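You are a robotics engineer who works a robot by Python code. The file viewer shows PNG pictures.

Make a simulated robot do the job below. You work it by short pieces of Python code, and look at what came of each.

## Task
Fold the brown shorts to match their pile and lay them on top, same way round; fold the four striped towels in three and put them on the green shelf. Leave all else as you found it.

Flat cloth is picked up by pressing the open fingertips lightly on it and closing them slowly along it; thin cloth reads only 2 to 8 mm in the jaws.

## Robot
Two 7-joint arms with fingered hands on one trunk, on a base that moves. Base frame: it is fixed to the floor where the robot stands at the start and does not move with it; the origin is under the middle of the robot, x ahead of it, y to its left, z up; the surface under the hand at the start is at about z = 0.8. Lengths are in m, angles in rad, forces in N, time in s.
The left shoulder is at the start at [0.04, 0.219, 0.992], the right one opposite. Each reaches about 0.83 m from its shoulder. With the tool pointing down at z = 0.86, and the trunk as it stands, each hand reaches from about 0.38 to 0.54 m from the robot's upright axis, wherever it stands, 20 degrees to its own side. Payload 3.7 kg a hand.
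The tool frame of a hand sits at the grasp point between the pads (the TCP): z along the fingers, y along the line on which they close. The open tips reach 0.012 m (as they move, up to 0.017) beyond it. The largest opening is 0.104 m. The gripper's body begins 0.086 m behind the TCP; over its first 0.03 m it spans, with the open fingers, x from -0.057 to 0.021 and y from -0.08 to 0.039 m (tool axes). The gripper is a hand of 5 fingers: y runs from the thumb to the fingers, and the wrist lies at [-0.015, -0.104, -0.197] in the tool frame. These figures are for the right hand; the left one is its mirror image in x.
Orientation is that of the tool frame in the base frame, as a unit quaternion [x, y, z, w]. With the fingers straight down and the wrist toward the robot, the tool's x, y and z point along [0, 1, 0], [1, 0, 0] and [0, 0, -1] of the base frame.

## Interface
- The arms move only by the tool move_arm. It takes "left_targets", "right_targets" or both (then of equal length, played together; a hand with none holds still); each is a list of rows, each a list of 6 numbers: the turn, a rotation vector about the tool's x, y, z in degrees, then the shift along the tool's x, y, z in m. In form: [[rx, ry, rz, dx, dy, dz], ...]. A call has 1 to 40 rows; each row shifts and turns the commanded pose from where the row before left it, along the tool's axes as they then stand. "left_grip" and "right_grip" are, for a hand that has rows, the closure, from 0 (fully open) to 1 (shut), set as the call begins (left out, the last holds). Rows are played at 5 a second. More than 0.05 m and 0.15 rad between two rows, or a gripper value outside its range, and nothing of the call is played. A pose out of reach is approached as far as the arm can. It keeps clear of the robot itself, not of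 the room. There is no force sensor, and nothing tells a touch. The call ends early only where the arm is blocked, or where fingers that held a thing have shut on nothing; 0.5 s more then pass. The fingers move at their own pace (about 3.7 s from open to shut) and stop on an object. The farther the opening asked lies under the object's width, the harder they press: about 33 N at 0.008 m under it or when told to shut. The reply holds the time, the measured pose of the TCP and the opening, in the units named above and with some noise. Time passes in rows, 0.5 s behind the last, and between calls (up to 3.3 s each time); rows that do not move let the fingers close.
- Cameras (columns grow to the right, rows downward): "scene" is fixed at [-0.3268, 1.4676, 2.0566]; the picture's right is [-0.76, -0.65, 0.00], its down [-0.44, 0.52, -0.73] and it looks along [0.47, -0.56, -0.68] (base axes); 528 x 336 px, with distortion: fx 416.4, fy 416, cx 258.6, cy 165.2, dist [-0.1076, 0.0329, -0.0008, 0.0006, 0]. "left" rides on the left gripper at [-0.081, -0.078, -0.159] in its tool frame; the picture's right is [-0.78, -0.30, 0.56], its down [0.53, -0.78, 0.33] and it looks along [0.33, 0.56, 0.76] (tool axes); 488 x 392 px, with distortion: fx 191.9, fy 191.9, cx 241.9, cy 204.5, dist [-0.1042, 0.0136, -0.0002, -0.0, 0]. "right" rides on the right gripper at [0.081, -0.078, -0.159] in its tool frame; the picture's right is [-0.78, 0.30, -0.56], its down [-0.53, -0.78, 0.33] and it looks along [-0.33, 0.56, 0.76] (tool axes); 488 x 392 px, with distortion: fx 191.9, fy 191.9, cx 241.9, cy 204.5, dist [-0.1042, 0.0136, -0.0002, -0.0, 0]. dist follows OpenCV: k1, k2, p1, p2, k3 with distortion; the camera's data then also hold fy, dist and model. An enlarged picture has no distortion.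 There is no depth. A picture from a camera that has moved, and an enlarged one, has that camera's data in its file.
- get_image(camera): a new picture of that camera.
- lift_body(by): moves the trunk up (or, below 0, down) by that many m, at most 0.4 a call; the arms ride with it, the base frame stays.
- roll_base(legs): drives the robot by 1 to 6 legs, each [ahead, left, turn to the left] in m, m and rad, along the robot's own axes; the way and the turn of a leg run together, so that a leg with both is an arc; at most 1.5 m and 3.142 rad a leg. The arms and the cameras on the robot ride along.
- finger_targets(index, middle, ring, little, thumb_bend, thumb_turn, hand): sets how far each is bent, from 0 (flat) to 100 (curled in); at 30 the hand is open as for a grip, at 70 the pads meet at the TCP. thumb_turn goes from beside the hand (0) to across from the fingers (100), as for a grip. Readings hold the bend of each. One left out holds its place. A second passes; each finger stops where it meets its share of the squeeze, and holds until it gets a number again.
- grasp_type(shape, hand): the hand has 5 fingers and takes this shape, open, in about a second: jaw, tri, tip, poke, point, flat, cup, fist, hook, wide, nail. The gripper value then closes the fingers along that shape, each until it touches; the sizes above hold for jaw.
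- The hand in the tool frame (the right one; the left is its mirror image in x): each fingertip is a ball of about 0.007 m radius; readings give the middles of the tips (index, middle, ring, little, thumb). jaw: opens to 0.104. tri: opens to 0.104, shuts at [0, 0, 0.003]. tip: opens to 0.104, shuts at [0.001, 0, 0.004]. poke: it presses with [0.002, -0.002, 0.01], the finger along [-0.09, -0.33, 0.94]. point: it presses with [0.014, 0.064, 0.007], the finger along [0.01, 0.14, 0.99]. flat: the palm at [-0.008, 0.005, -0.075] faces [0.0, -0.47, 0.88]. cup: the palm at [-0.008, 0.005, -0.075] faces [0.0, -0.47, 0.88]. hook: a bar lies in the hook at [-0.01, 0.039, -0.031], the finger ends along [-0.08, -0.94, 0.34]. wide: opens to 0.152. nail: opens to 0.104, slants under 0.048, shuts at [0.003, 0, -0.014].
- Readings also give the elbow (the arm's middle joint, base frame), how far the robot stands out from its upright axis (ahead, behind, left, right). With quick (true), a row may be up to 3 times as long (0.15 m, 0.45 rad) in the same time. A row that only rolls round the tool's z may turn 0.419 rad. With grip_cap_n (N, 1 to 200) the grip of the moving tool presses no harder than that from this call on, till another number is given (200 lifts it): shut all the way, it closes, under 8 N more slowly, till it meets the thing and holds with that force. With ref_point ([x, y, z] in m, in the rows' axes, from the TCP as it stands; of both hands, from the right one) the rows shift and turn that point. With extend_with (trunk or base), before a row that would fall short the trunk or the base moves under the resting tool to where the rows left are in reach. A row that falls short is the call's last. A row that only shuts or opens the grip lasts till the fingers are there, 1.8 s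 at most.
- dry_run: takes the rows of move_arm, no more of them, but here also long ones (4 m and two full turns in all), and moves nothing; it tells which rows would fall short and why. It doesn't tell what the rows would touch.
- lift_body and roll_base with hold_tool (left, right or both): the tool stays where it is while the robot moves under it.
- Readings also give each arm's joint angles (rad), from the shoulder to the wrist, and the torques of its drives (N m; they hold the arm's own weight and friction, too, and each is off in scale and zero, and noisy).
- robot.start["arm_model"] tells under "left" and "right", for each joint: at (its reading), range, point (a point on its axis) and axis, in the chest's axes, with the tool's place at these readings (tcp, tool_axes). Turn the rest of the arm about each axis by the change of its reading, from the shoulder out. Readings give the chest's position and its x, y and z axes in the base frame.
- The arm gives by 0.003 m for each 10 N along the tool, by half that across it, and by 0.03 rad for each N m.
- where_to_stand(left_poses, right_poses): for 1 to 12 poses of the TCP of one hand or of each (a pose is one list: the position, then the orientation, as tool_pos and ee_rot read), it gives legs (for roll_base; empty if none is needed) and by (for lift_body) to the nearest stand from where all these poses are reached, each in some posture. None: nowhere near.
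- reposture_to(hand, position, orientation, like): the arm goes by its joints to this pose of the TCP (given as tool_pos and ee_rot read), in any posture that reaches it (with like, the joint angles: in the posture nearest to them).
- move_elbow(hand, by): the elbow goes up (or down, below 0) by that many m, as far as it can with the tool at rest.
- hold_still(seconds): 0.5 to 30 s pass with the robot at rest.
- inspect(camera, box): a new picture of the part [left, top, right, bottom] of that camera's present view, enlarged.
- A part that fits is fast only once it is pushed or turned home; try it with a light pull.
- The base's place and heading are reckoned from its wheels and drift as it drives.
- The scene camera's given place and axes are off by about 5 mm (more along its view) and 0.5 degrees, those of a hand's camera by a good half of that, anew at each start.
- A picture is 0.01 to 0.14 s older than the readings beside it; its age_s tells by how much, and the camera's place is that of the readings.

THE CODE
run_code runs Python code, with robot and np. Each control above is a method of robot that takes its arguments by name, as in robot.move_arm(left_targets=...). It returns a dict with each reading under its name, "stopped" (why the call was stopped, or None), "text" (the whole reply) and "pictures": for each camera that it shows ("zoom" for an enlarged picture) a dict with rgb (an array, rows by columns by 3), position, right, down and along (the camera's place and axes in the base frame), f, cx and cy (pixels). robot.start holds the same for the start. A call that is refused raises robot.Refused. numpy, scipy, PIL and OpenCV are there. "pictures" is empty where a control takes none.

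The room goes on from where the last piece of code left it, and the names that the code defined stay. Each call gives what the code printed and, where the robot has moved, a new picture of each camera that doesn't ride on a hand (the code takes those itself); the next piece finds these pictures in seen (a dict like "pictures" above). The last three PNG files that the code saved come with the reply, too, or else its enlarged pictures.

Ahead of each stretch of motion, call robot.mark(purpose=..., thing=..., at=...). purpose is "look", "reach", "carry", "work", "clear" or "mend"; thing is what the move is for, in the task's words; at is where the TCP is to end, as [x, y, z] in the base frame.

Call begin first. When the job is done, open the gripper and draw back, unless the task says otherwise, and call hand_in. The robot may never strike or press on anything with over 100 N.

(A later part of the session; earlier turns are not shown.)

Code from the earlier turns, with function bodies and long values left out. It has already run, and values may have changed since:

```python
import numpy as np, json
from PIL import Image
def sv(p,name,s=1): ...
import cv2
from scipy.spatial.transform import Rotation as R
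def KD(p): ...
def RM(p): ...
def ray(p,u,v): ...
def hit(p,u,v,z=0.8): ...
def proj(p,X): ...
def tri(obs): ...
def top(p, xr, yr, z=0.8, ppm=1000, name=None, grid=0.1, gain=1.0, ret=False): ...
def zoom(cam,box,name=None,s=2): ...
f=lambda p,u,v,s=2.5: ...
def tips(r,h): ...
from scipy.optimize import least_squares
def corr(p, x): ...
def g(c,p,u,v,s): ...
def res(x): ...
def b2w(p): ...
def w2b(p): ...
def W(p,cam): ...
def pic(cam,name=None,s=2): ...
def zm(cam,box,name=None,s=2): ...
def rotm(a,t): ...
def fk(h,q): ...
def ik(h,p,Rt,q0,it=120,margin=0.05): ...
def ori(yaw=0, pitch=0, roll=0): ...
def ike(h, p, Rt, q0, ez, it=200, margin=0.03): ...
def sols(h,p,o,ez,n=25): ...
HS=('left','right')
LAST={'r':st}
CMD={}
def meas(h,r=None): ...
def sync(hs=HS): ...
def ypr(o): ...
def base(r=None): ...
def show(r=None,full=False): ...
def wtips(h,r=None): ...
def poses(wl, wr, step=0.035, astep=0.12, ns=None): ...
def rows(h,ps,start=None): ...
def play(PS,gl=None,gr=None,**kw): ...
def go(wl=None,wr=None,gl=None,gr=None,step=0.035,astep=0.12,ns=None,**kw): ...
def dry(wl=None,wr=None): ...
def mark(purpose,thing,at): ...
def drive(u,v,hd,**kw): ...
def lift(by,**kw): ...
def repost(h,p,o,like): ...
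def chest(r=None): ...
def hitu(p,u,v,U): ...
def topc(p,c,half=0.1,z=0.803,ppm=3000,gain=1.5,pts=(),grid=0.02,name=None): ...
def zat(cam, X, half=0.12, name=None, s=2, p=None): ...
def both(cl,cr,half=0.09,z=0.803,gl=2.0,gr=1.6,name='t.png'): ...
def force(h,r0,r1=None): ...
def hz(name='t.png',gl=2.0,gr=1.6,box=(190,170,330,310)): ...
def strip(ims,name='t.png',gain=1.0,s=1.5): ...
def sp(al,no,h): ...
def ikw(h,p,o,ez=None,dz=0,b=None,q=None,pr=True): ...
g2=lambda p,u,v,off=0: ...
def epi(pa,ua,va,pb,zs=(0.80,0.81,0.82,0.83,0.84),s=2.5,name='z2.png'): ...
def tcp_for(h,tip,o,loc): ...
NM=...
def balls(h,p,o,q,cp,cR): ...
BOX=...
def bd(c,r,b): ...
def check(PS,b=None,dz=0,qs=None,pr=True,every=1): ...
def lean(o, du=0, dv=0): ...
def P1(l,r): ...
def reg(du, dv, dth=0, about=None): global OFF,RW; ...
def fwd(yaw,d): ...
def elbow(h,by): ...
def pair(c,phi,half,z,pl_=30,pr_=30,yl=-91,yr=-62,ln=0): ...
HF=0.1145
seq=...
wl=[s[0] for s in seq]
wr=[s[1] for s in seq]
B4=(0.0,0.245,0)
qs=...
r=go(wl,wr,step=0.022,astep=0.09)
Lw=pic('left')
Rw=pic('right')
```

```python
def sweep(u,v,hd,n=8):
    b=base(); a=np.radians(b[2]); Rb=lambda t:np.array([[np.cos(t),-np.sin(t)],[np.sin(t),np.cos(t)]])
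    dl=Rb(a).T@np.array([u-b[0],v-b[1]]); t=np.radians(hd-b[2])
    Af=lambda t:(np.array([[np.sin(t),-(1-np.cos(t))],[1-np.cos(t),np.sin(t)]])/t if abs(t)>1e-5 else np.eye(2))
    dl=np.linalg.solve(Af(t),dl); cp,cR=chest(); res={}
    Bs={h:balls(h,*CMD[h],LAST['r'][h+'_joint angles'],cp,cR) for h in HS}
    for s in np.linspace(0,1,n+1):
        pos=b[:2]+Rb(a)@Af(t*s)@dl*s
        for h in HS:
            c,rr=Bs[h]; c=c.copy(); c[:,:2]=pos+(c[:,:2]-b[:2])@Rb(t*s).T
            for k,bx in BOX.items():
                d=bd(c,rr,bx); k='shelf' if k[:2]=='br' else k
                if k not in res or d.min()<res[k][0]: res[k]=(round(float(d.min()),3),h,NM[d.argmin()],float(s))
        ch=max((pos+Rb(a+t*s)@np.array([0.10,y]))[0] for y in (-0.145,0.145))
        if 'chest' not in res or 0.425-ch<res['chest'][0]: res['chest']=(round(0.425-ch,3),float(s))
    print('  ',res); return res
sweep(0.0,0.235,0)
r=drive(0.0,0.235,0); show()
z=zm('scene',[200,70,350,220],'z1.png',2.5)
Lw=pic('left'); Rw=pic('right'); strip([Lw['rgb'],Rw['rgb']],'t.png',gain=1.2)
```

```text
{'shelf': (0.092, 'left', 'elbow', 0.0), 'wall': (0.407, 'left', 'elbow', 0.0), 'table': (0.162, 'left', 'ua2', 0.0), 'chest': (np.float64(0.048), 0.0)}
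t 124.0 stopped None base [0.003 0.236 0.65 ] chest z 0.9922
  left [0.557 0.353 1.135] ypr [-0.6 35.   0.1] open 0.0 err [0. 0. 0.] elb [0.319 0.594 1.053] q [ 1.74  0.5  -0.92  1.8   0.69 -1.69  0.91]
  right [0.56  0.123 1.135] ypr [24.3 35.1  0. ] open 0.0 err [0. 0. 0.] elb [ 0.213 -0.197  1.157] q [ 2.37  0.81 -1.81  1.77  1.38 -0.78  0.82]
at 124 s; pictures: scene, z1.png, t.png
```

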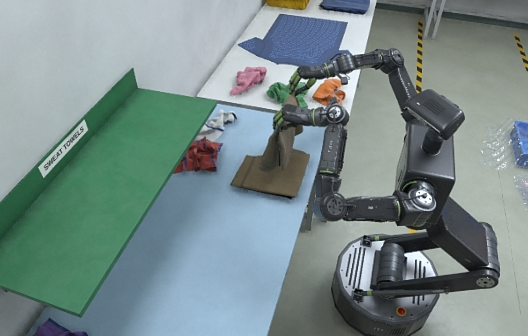

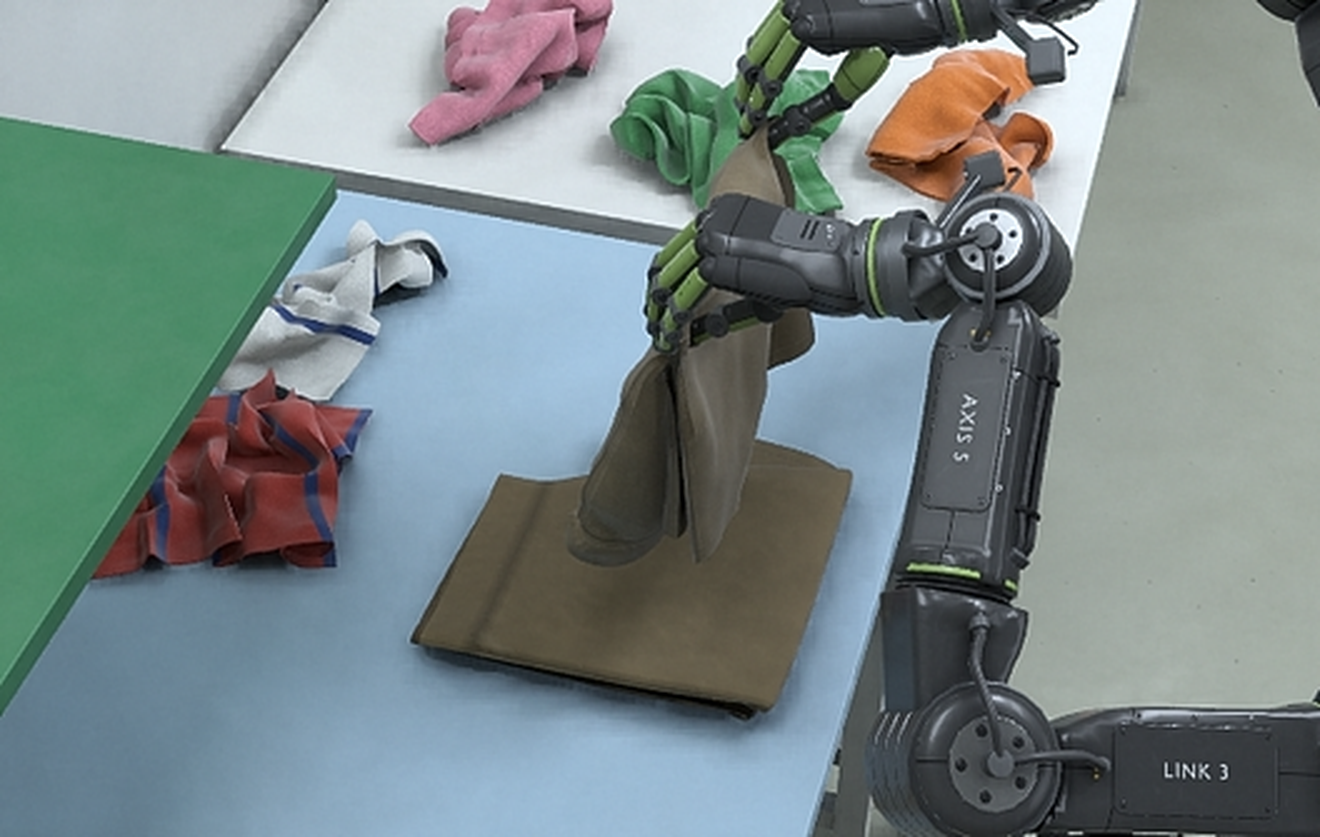

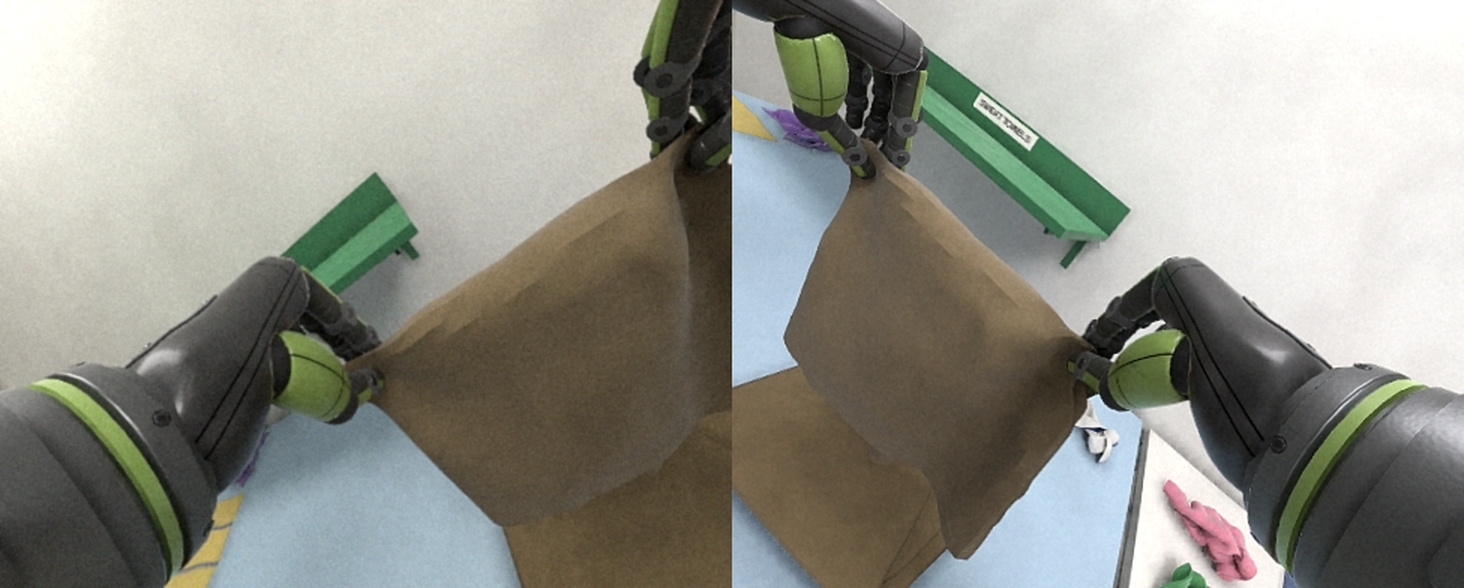

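```python
def regfit(hand_obs=(),scene_obs=(),apply=True):
    a=np.r_[base()[:2],0]
    def T(X,x): return R.from_euler('z',x[2],degrees=True).apply(np.array(X,float)-a)+a+[x[0],x[1],0]   # true -> told
    def Ti(X,x): return R.from_euler('z',-x[2],degrees=True).apply(np.array(X,float)-a-[x[0],x[1],0])+a
    def rs(x):
        o_=[]
        for (p,u,v),X in hand_obs:
            o,d=ray(p,u,v); o_+=list(np.cross(T(X,x)-o,d)/0.003)
        for (p,u,v),X in scene_obs:
            o,d=ray(p,u,v); o_+=list(np.cross(Ti(X,x)-o,d)/0.003)
        return np.r_[o_,x[0]/0.03,x[1]/0.03,x[2]/1.0]
    s=least_squares(rs,np.zeros(3)); print('reg',s.x,'rms mm',np.round(np.linalg.norm(s.fun[:-3].reshape(-1,3),axis=1)*3,1))
    if apply: reg(*s.x)
    return s.x
def overlay(p,pts,name,s=2.5,col=(255,0,0)):
    im=np.array(Image.fromarray(p['rgb']).resize((int(p['rgb'].shape[1]*s),int(p['rgb'].shape[0]*s)),Image.LANCZOS))
    for i,(u,v) in enumerate((proj(p,pts)+.5)*s):
        if u>-1000: cv2.circle(im,(int(u),int(v)),3,col,1)
    Image.fromarray(im).save(name)
SBR=(1.166,0.278,1.232); SFR=(0.823,0.278,1.14)
regfit([(g2(Lw,375,172),SBR),(g2(Rw,1130,209,732),SBR),(g2(Lw,418,232),SFR)],apply=False)
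zz=zm('scene',[265,70,315,135],None)
overlay(zz,np.vstack([wtips('left'),wtips('right')]),'z1.png',3)
print('hem in',tri([f(z,697,560),g2(Rw,786,348,732)]))
print('waist left',[hit(*f(z,600,565),k) for k in (0.85,0.87,0.89)])
```

```text
reg [-0.046  0.001  0.184] rms mm [8.3 7.2 6.9]
hem in (array([0.538, 0.349, 0.921]), [0.001751903476808637, 0.0017519034768087736])
waist left [array([0.624, 0.304, 0.85 ]), array([0.619, 0.323, 0.87 ]), array([0.613, 0.343, 0.89 ])]
at 126 s; pictures: z1.png
```

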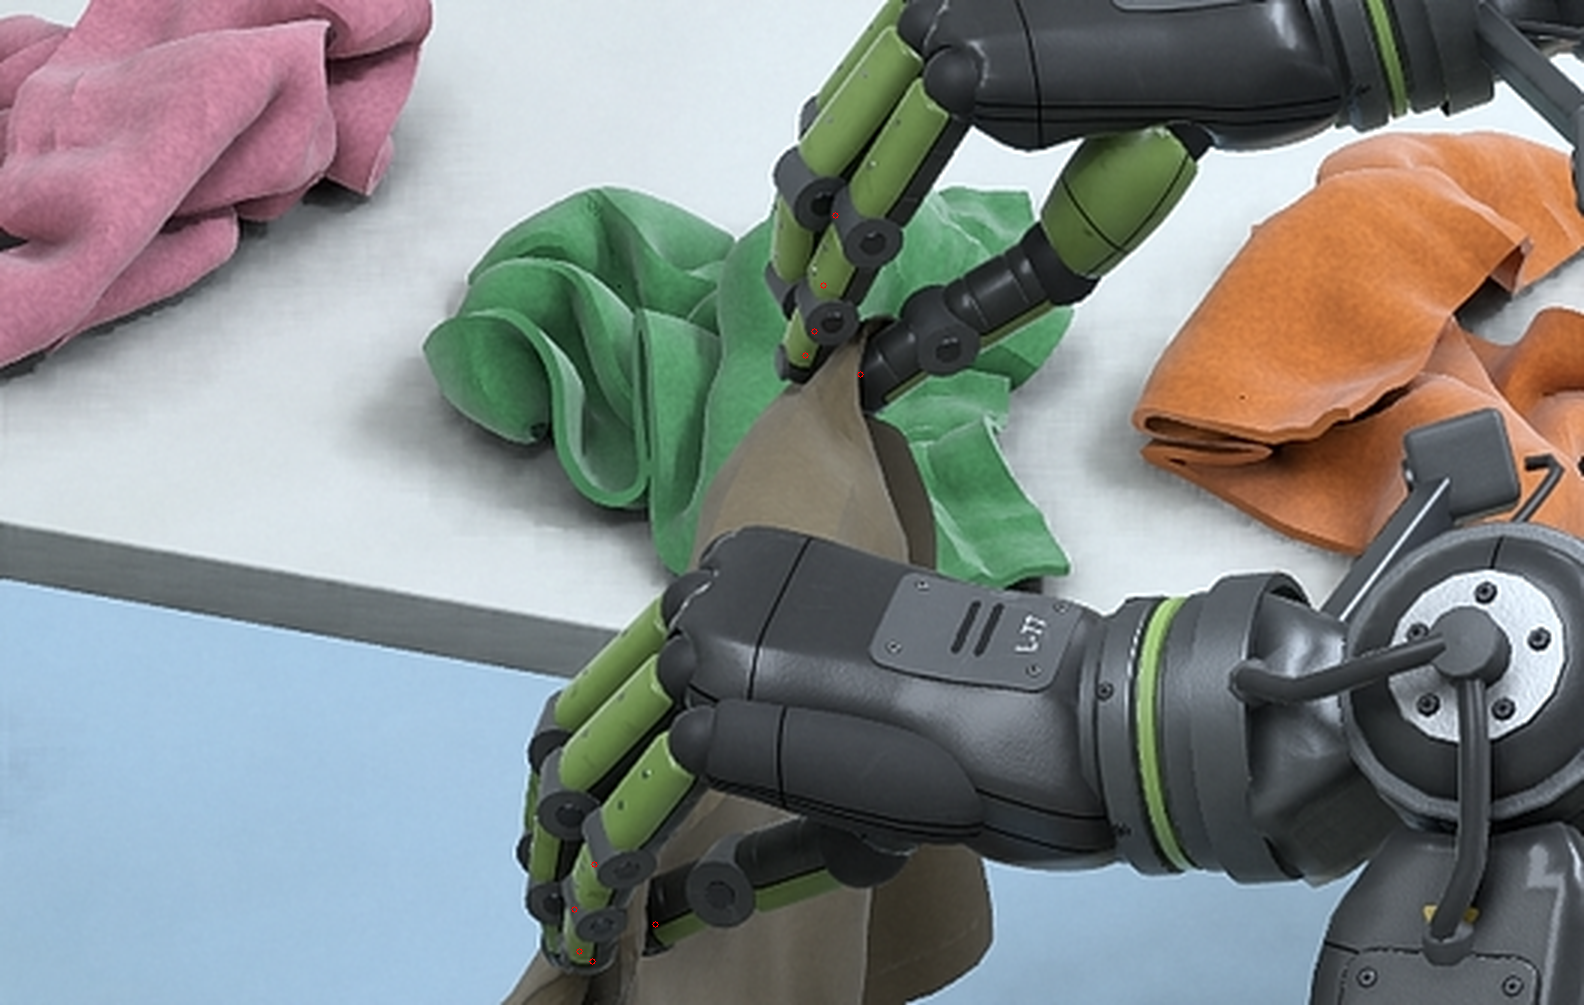

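```python
tl,tr=wtips('left'),wtips('right')
regfit(scene_obs=[(f(zz,882,383,3),tr[4]),(f(zz,805,362,3),tr[0]),(f(zz,668,932,3),tl[4])])
seq=[pair((0.755,0.268),92,HF,1.115,36,36,yr=-72),pair((0.748,0.268),92,HF,1.068,36,36,yr=-72),pair((0.715,0.266),92,HF,1.03,38,38,yr=-72),pair((0.60,0.258),92,HF,0.94,40,40,yr=-72)]
wl=[s[0] for s in seq]; wr=[s[1] for s in seq]
_,o_,_=check(poses(wl,wr),pr=2); dry(wl,wr)
if o_['shelf'][0]>0.02:
    r=go(wl,wr,step=[0.03,0.02,0.016,0.016]); show()
    z=zm('scene',[205,105,335,215],'z1.png',2.5)
    Lw=pic('left'); Rw=pic('right'); strip([Lw['rgb'],Rw['rgb']],'t.png',gain=1.2)
```

```text
reg [ 0.004 -0.002 -0.027] rms mm [2.7 2.7 0.3]
   {'shelf': (0.042, 'left', 'fing', 6), 'wall': (0.349, 'right', 'fing', 5), 'table': (0.124, 'left', 'elbow', 14), 'self': (0.063, 'cam', 'cam', 7)} ik {'left': 0.0002, 'right': 0.0003}
      left [ 1.25  0.26 -1.07  0.94  0.21 -1.59  0.61] [ 1.73  0.66 -0.93  2.01  0.66 -1.08  1.14]
      right [ 1.85  0.28 -1.93  0.77  0.38 -0.77  0.28] [ 2.32  0.8  -1.74  1.95  1.62 -0.46  1.49]
every row is in reach
t 132.1 stopped None base [-0.     0.238  0.676] chest z 0.9923
  left [0.596 0.372 0.94 ] ypr [ 0.8 40.   0.3] open 0.0 err [ 0.  -0.7 -0.1] elb [0.287 0.638 0.92 ] q [ 1.25  0.65 -1.07  2.01  0.21 -1.4   1.13]
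  right [0.604 0.144 0.939] ypr [20.1 39.7 -0.2] open 0.0 err [-0.3  0.7 -0.9] elb [ 0.27  -0.197  1.044] q [ 1.81  0.81 -1.76  1.95  0.4  -0.79  1.44]
at 132 s; pictures: scene, z1.png, t.png
```

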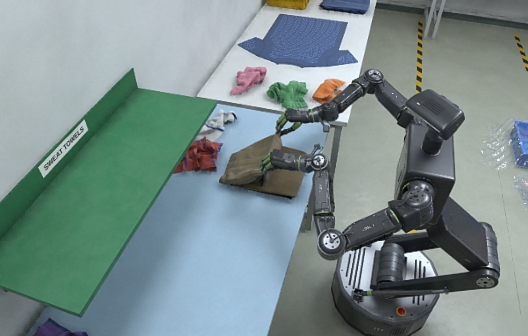

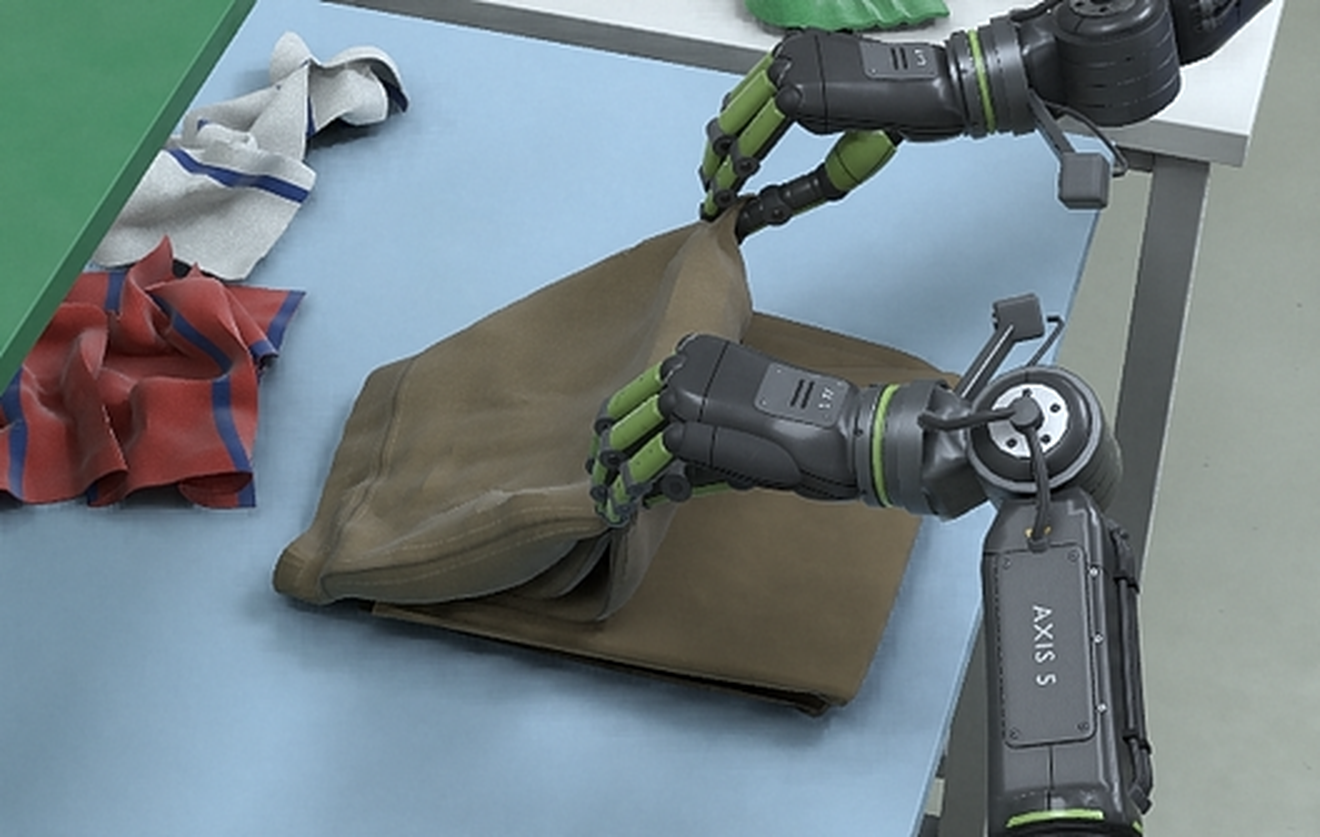

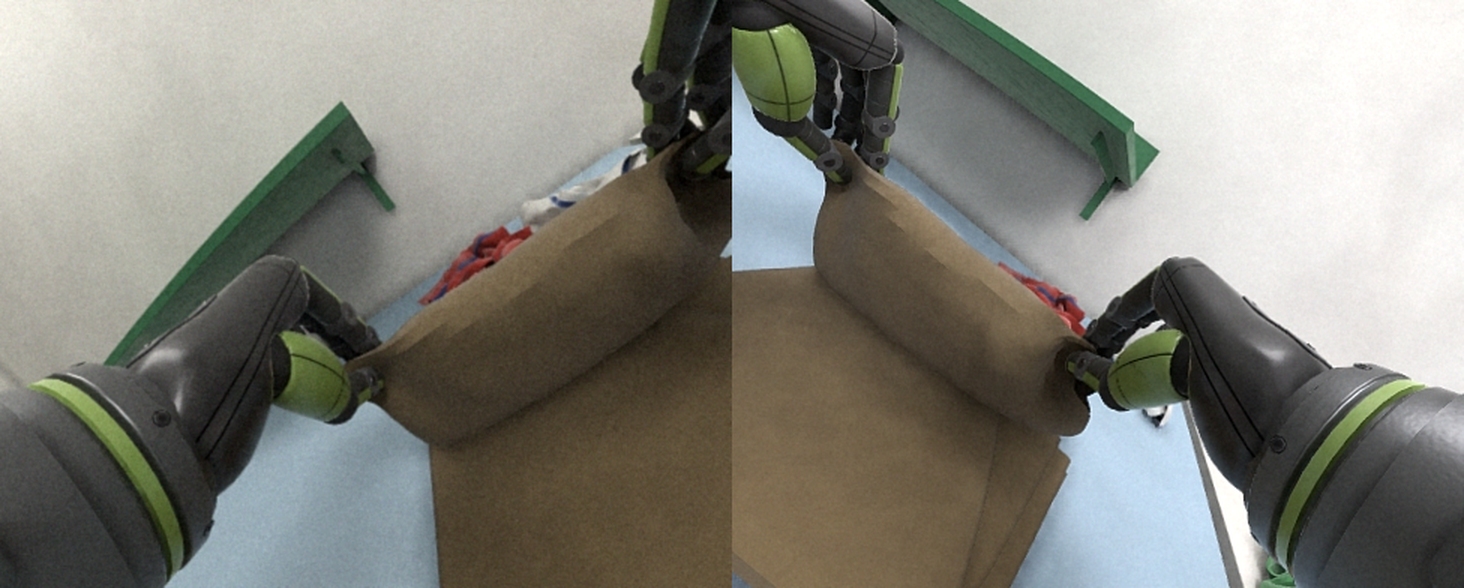

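```python
seq=[pair((0.54,0.253),91,HF,0.895,40,40,yr=-73),pair((0.49,0.249),90,HF,0.853,40,40,yr=-74)]
wl=[s[0] for s in seq]; wr=[s[1] for s in seq]
check(poses(wl,wr),pr=2); dry(wl,wr)
r=go(wl,wr,step=0.014); show()
z=zm('scene',[205,115,335,215],'z1.png',2.5)
top(z,(0.4,0.85),(0.0,0.5),z=0.835,ppm=1800,name='t2.png',grid=0.05)
Lw=pic('left'); Rw=pic('right'); strip([Lw['rgb'],Rw['rgb']],'t.png',gain=1.2)
```

```text
{'shelf': (0.252, 'left', 'fing', 0), 'wall': (0.529, 'right', 'fing', 0), 'table': (0.083, 'right', 'palm', 4), 'self': (0.058, 'cam', 'cam', 4)} ik {'left': 0.0, 'right': 0.0}
      left [ 1.    0.69 -1.2   2.09 -0.07 -1.53  1.17] [ 1.21  0.77 -1.08  2.39  0.18 -1.42  1.3 ]
      right [ 1.57  0.84 -1.81  2.04  0.01 -1.18  1.49] [ 1.77  0.92 -1.75  2.38  0.33 -0.85  1.66]
every row is in reach
t 135.1 stopped None base [-0.     0.238  0.676] chest z 0.9913
  left [0.49  0.363 0.854] ypr [-1.1 40.  -0.2] open 0.0 err [ 0.3 -0.3  0.7] elb [0.241 0.664 0.867] q [ 1.    0.76 -1.19  2.39 -0.06 -1.54  1.29]
  right [0.49  0.135 0.853] ypr [16.1 39.9 -0. ] open 0.0 err [-0.4  0.8 -0.1] elb [ 0.249 -0.221  0.989] q [ 1.58  0.93 -1.81  2.39  0.01 -1.18  1.66]
at 136 s; pictures: scene, z1.png, t2.png, t.png
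```

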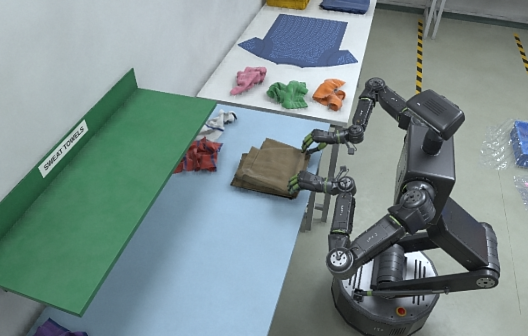

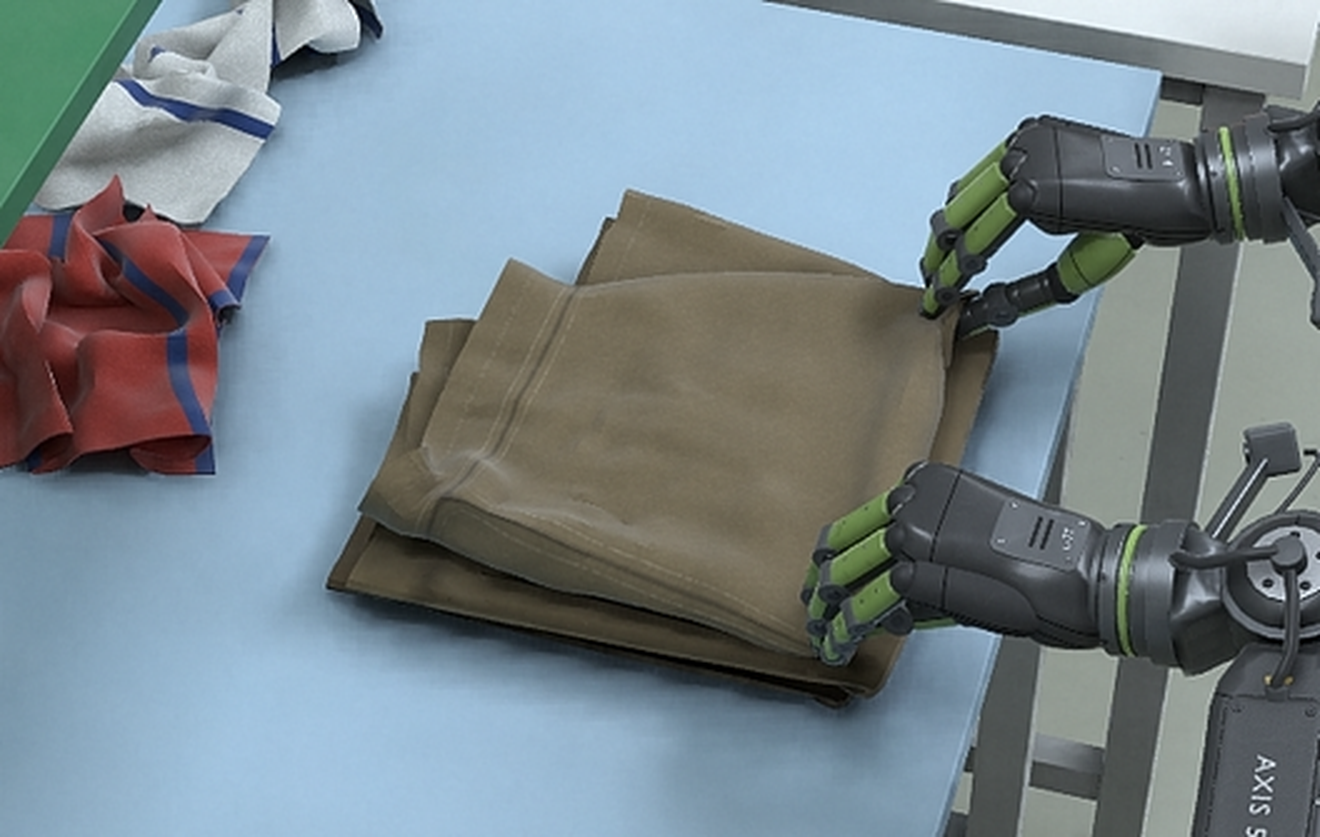

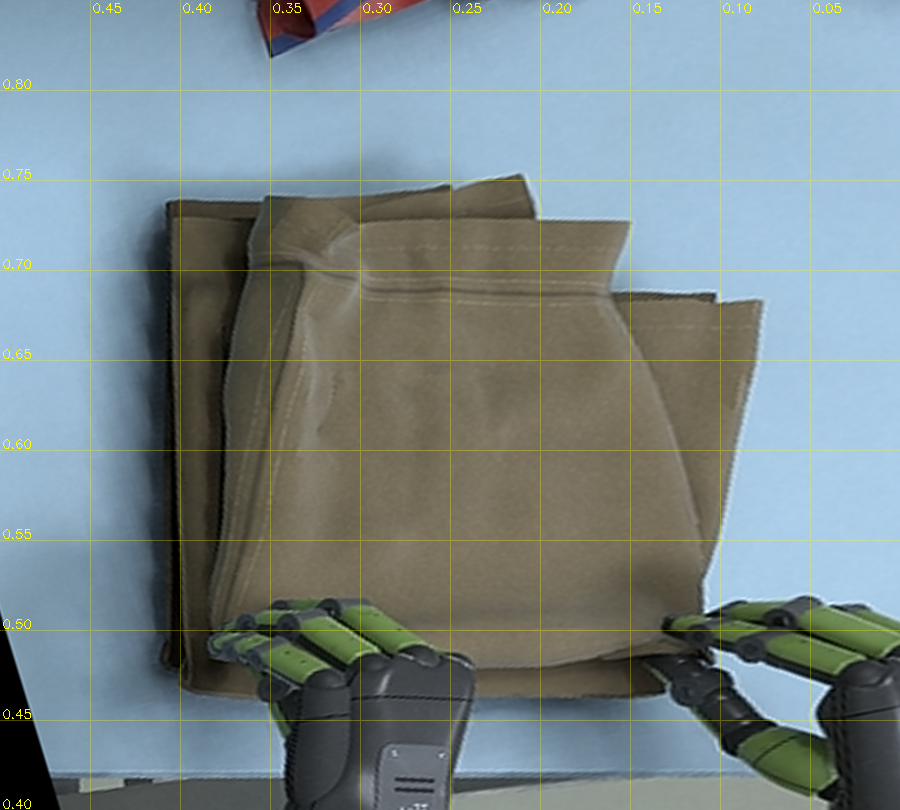

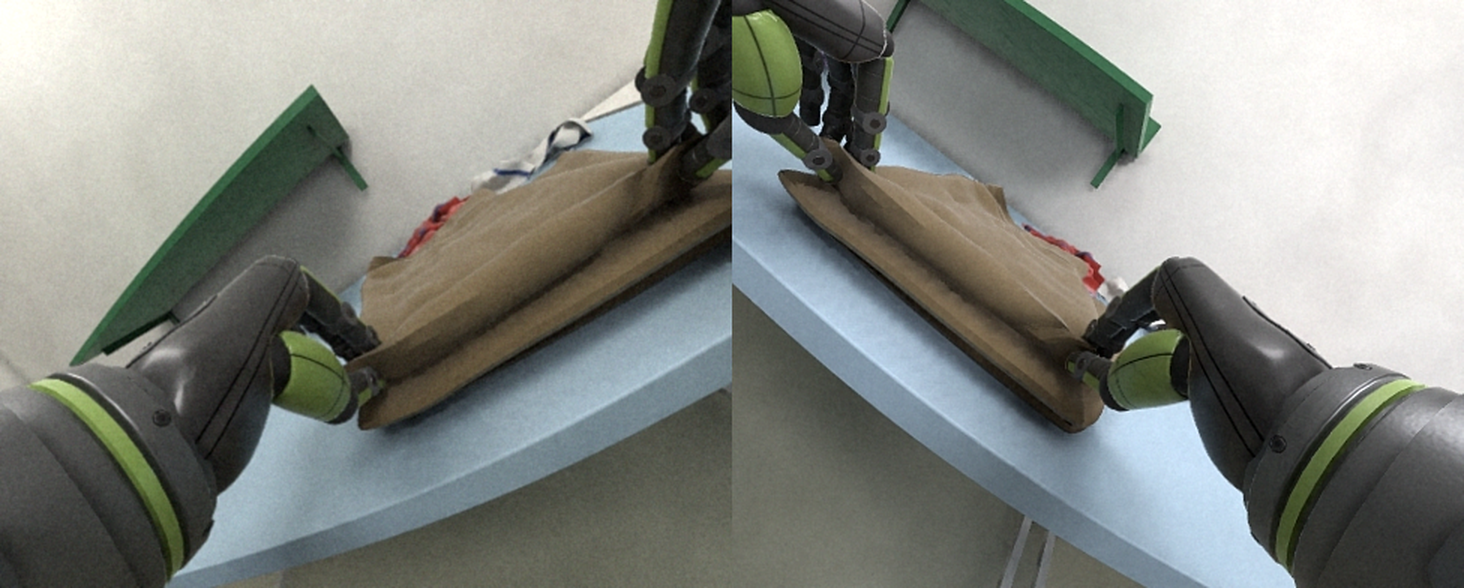

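```python
l,r_=pair((0.484,0.256),90,HF,0.851,38,38,yr=-74)
r=go([l],[r_],ns=[3])
mark('clear','brown shorts',(0.47,0.38,0.93))
l,r_=pair((0.479,0.256),90,HF,0.855,34,34,yr=-74)
r=go([l],[r_],gl=0.55,gr=0.55,ns=[6])
l2,r2=pair((0.468,0.256),90,HF+0.003,0.875,28,28,yr=-74)
l3,r3=pair((0.49,0.256),90,HF+0.04,0.95,12,12,yr=-80)
dry([l2,l3],[r2,r3])
r=go([l2,l3],[r2,r3],step=0.02); show()
z=zm('scene',[205,115,335,215],'z1.png',2.5)
top(z,(0.4,0.85),(0.0,0.5),z=0.835,ppm=1800,name='t2.png',grid=0.05)
Lw=pic('left'); Rw=pic('right'); strip([Lw['rgb'],Rw['rgb']],'t.png',gain=1.2)
```

```text
every row is in reach
t 140.9 stopped None base [-0.     0.238  0.676] chest z 0.9925
  left [0.49 0.41 0.95] ypr [-1.1 12.1 -0.1] open 0.0473 err [ 0.1 -0.1  0.4] elb [0.276 0.662 0.959] q [ 1.38  0.74 -0.84  2.11  0.91 -1.78  0.99]
  right [0.49  0.102 0.948] ypr [10.  11.9 -0.1] open 0.0479 err [-0.   0.4 -1.7] elb [ 0.242 -0.208  1.09 ] q [ 2.03  0.87 -1.65  2.1   1.19 -1.26  1.17]
at 141 s; pictures: scene, z1.png, t2.png, t.png
```

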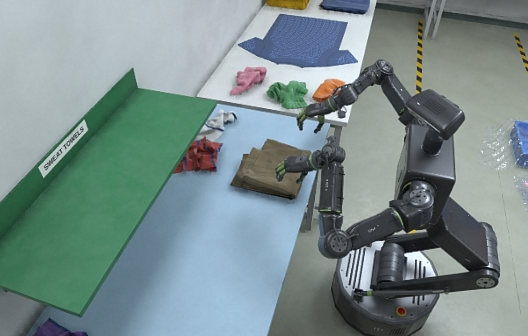

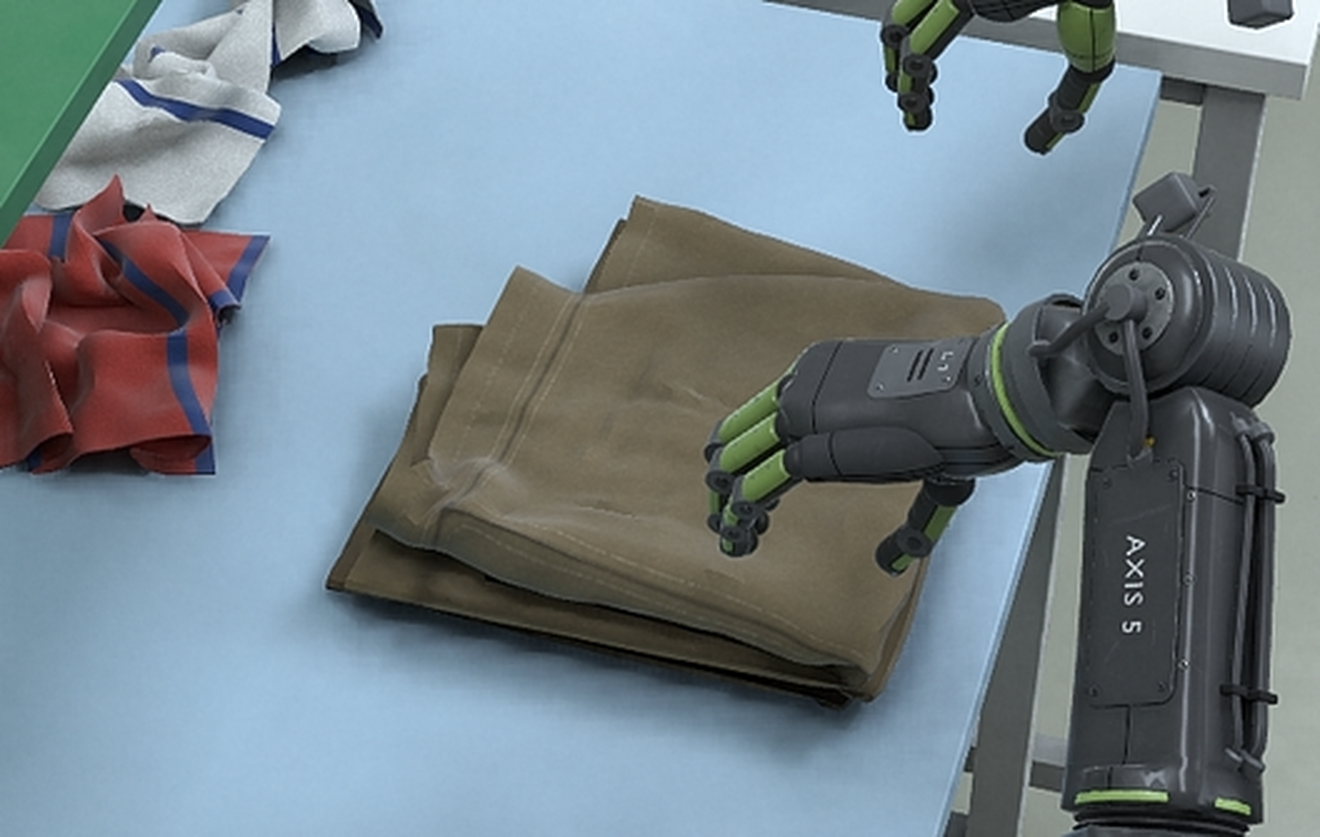

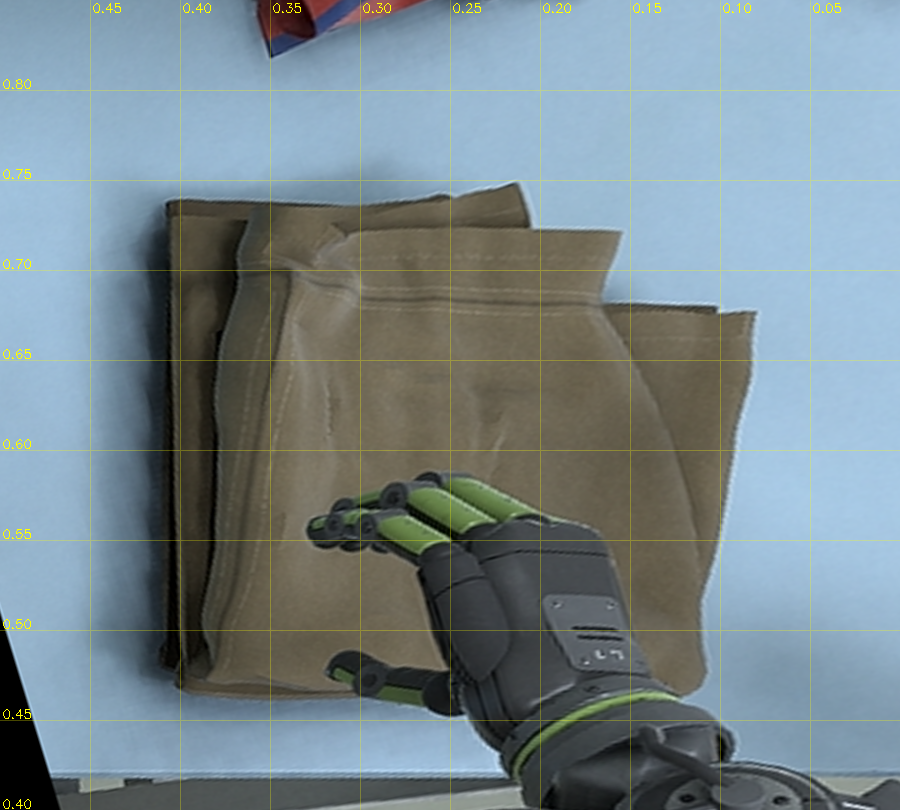

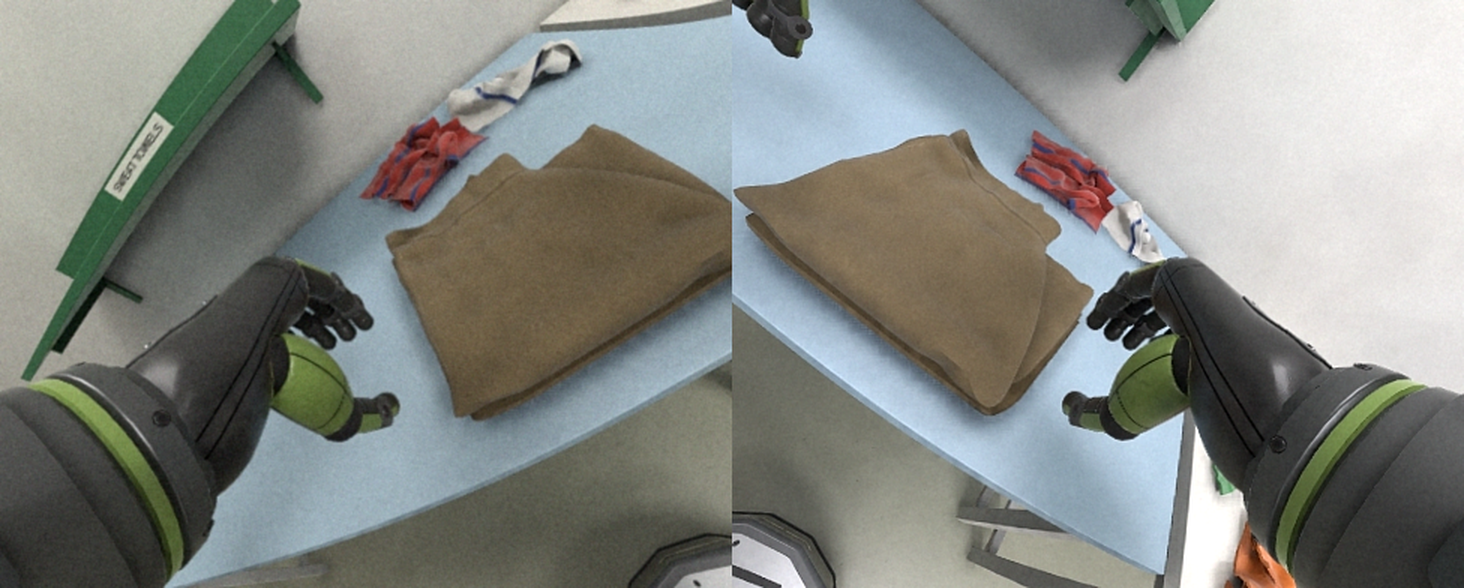

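```python
for n,(a,b_,c) in {'waist top right':((517,266),(505,153),(1061-732,231)),'hem right':((637,196),(595,124),(1092-732,290)),'waist low right':((434,325),(472,174),None)}.items():
    obs=[f(z,*a),g2(Lw,*b_)]+([g2(Rw,*c)] if c else []); print(n,tri(obs))
print('fold left',tri([f(z,868,672),g2(Lw,456,416),g2(Rw,2,188)]))
print('waist left',tri([f(z,370,520),g2(Lw,388,238),g2(Rw,232,129)]))
zl_=zm('left',[230,15,400,150],'z1.png',2.5)
zr_=zm('right',[175,75,300,185],'z2.png',2.5)
zs_=zm('scene',[168,102,250,180],'z3.png',2.5)
```

```text
waist top right (array([0.712, 0.189, 0.862]), [0.0029645462440164244, 0.006056015052369857, 0.004277168110015642])
hem right (array([0.671, 0.102, 0.851]), [0.0018860541056909712, 0.0026000828434936552, 0.0012697895730378395])
waist low right (array([0.741, 0.233, 0.852]), [0.0021834387540581577, 0.002183438754058189])
fold left (array([0.471, 0.394, 0.845]), [0.0010736632635144005, 0.001618908842086806, 0.0008952401155439574])
waist left (array([0.726, 0.378, 0.862]), [0.0039851237004779345, 0.0016672020775998565, 0.004659333221803557])
at 141 s; pictures: z1.png, z2.png, z3.png
```

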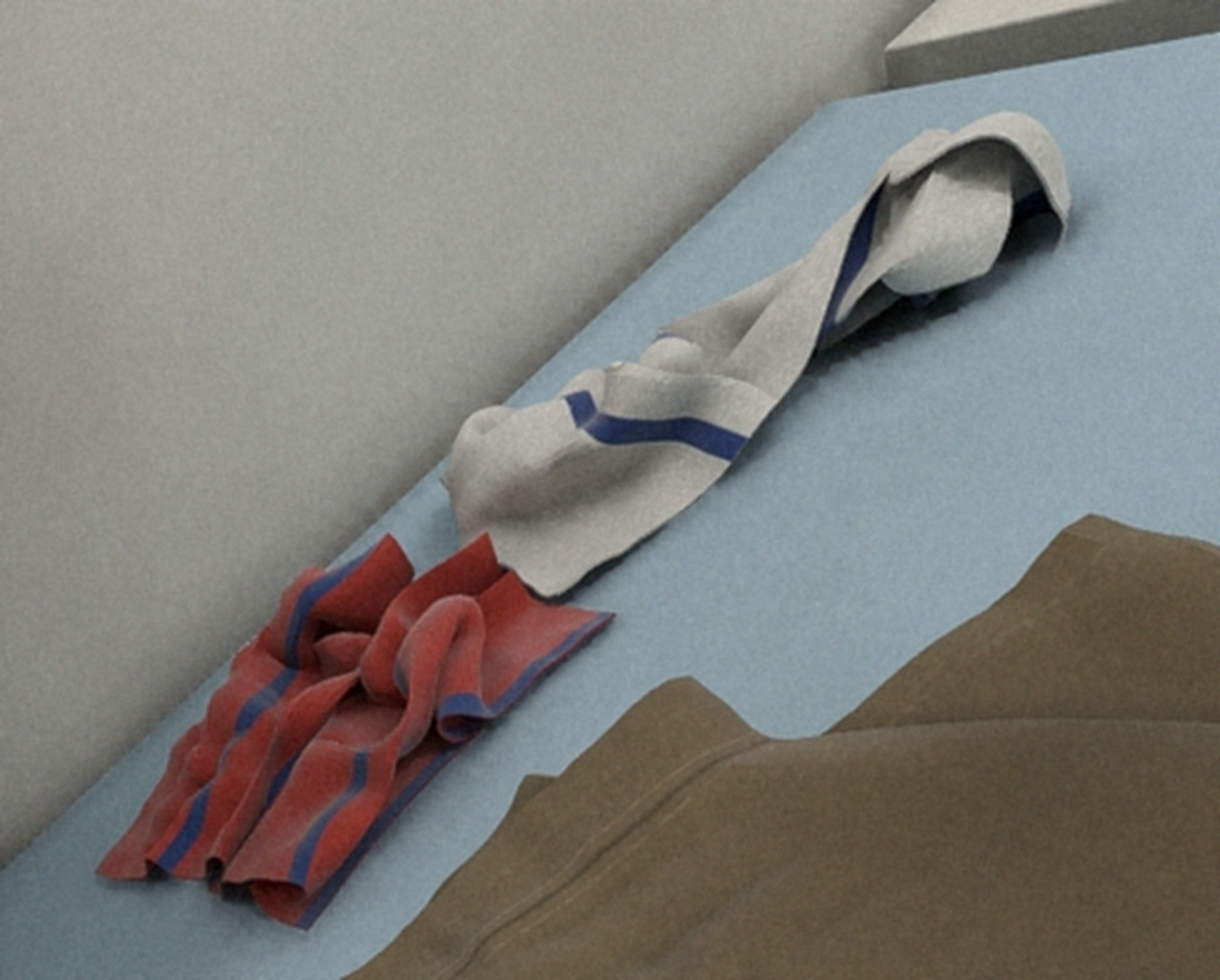

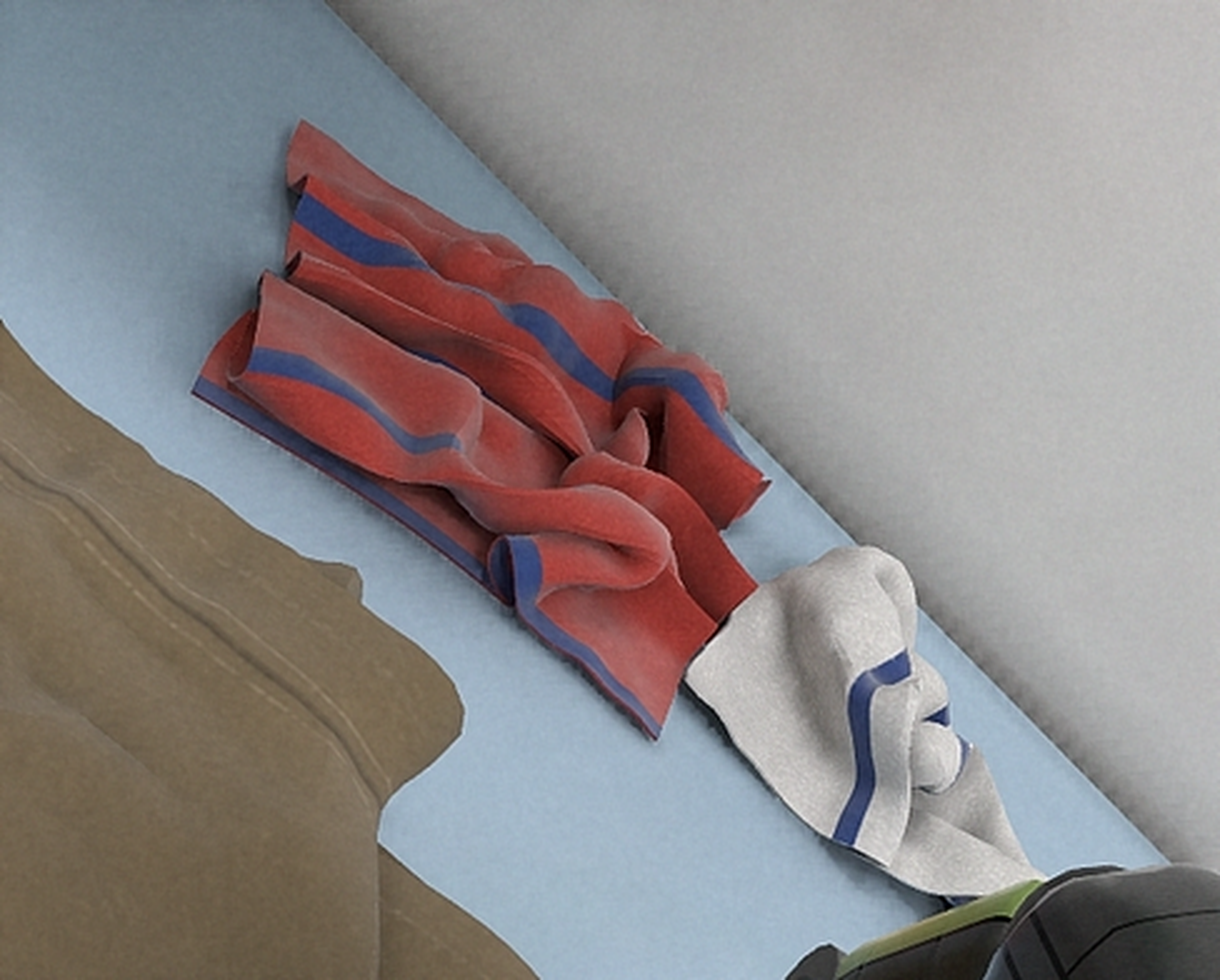

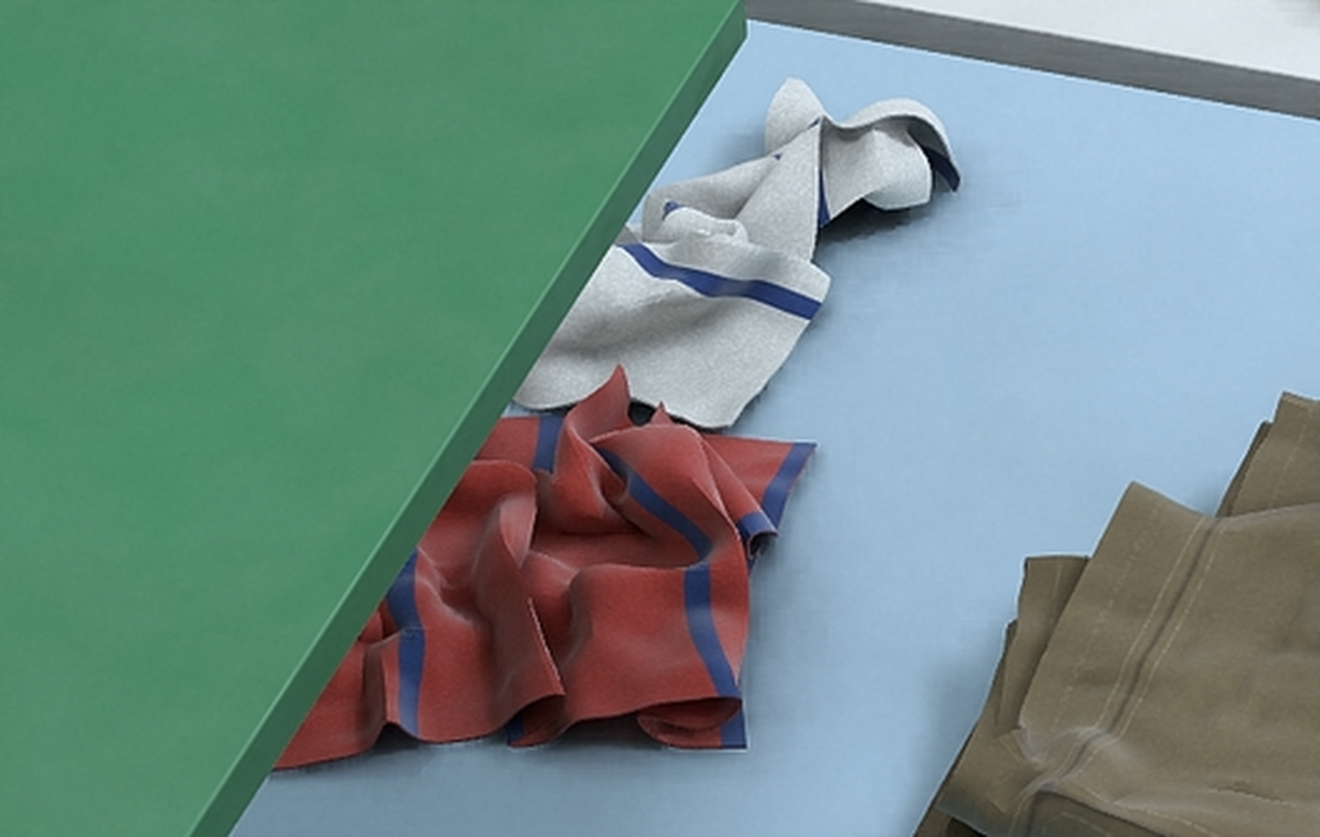

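```python
print('A',tri([f(zl_,307,929),f(zr_,193,392),f(zs_,746,747)]))
print('B',tri([f(zl_,615,614),f(zr_,655,741),f(zs_,816,444)]))
print('far left',tri([f(zl_,96,873),f(zr_,301,121)]))
print('loop',tri([f(zl_,465,712),f(zr_,505,565),f(zs_,765,540)]))
print('overhang',tri([f(zl_,302,884),f(zr_,232,378),f(zs_,738,698)]))
print('W near corner',tri([f(zl_,547,596),f(zr_,686,672),f(zs_,730,427)]))
print('W stripe',tri([f(zl_,742,447),f(zr_,843,843),f(zs_,817,310)]))
print('W right',tri([f(zl_,1060,243),f(zs_,957,188)]))
top(zs_,(0.78,1.12),(-0.12,0.42),z=0.81,ppm=2200,name='t.png',grid=0.05)
top(zl_,(0.78,1.15),(-0.15,0.42),z=0.81,ppm=2200,name='t2.png',grid=0.05,gain=1.3);
```

```text
A (array([0.832, 0.322, 0.801]), [0.0045593652603306825, 0.0025167987836802546, 0.0023816599457951075])
B (array([0.87 , 0.142, 0.804]), [0.005159219271541808, 0.0028243290377898056, 0.0027108692950277105])
far left (array([1.059, 0.409, 0.789]), [0.003259377426540949, 0.0032593774265410307])
loop (array([0.863, 0.217, 0.817]), [0.0019963207666421016, 0.001205743047335997, 0.0009408117047992883])
overhang (array([0.836, 0.313, 0.816]), [0.0034930074800633005, 0.003517352045918269, 0.0043981431456554376])
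W near corner (array([0.906, 0.15 , 0.813]), [0.006618686988082259, 0.0044363716277547325, 0.002577639634741067])
W stripe (array([0.899, 0.064, 0.811]), [0.005222050975289641, 0.002799543207720311, 0.002659355767449132])
W right (array([ 0.869, -0.039,  0.809]), [0.0035583693704632747, 0.003558369370463291])
at 141 s; pictures: t.png, t2.png
```

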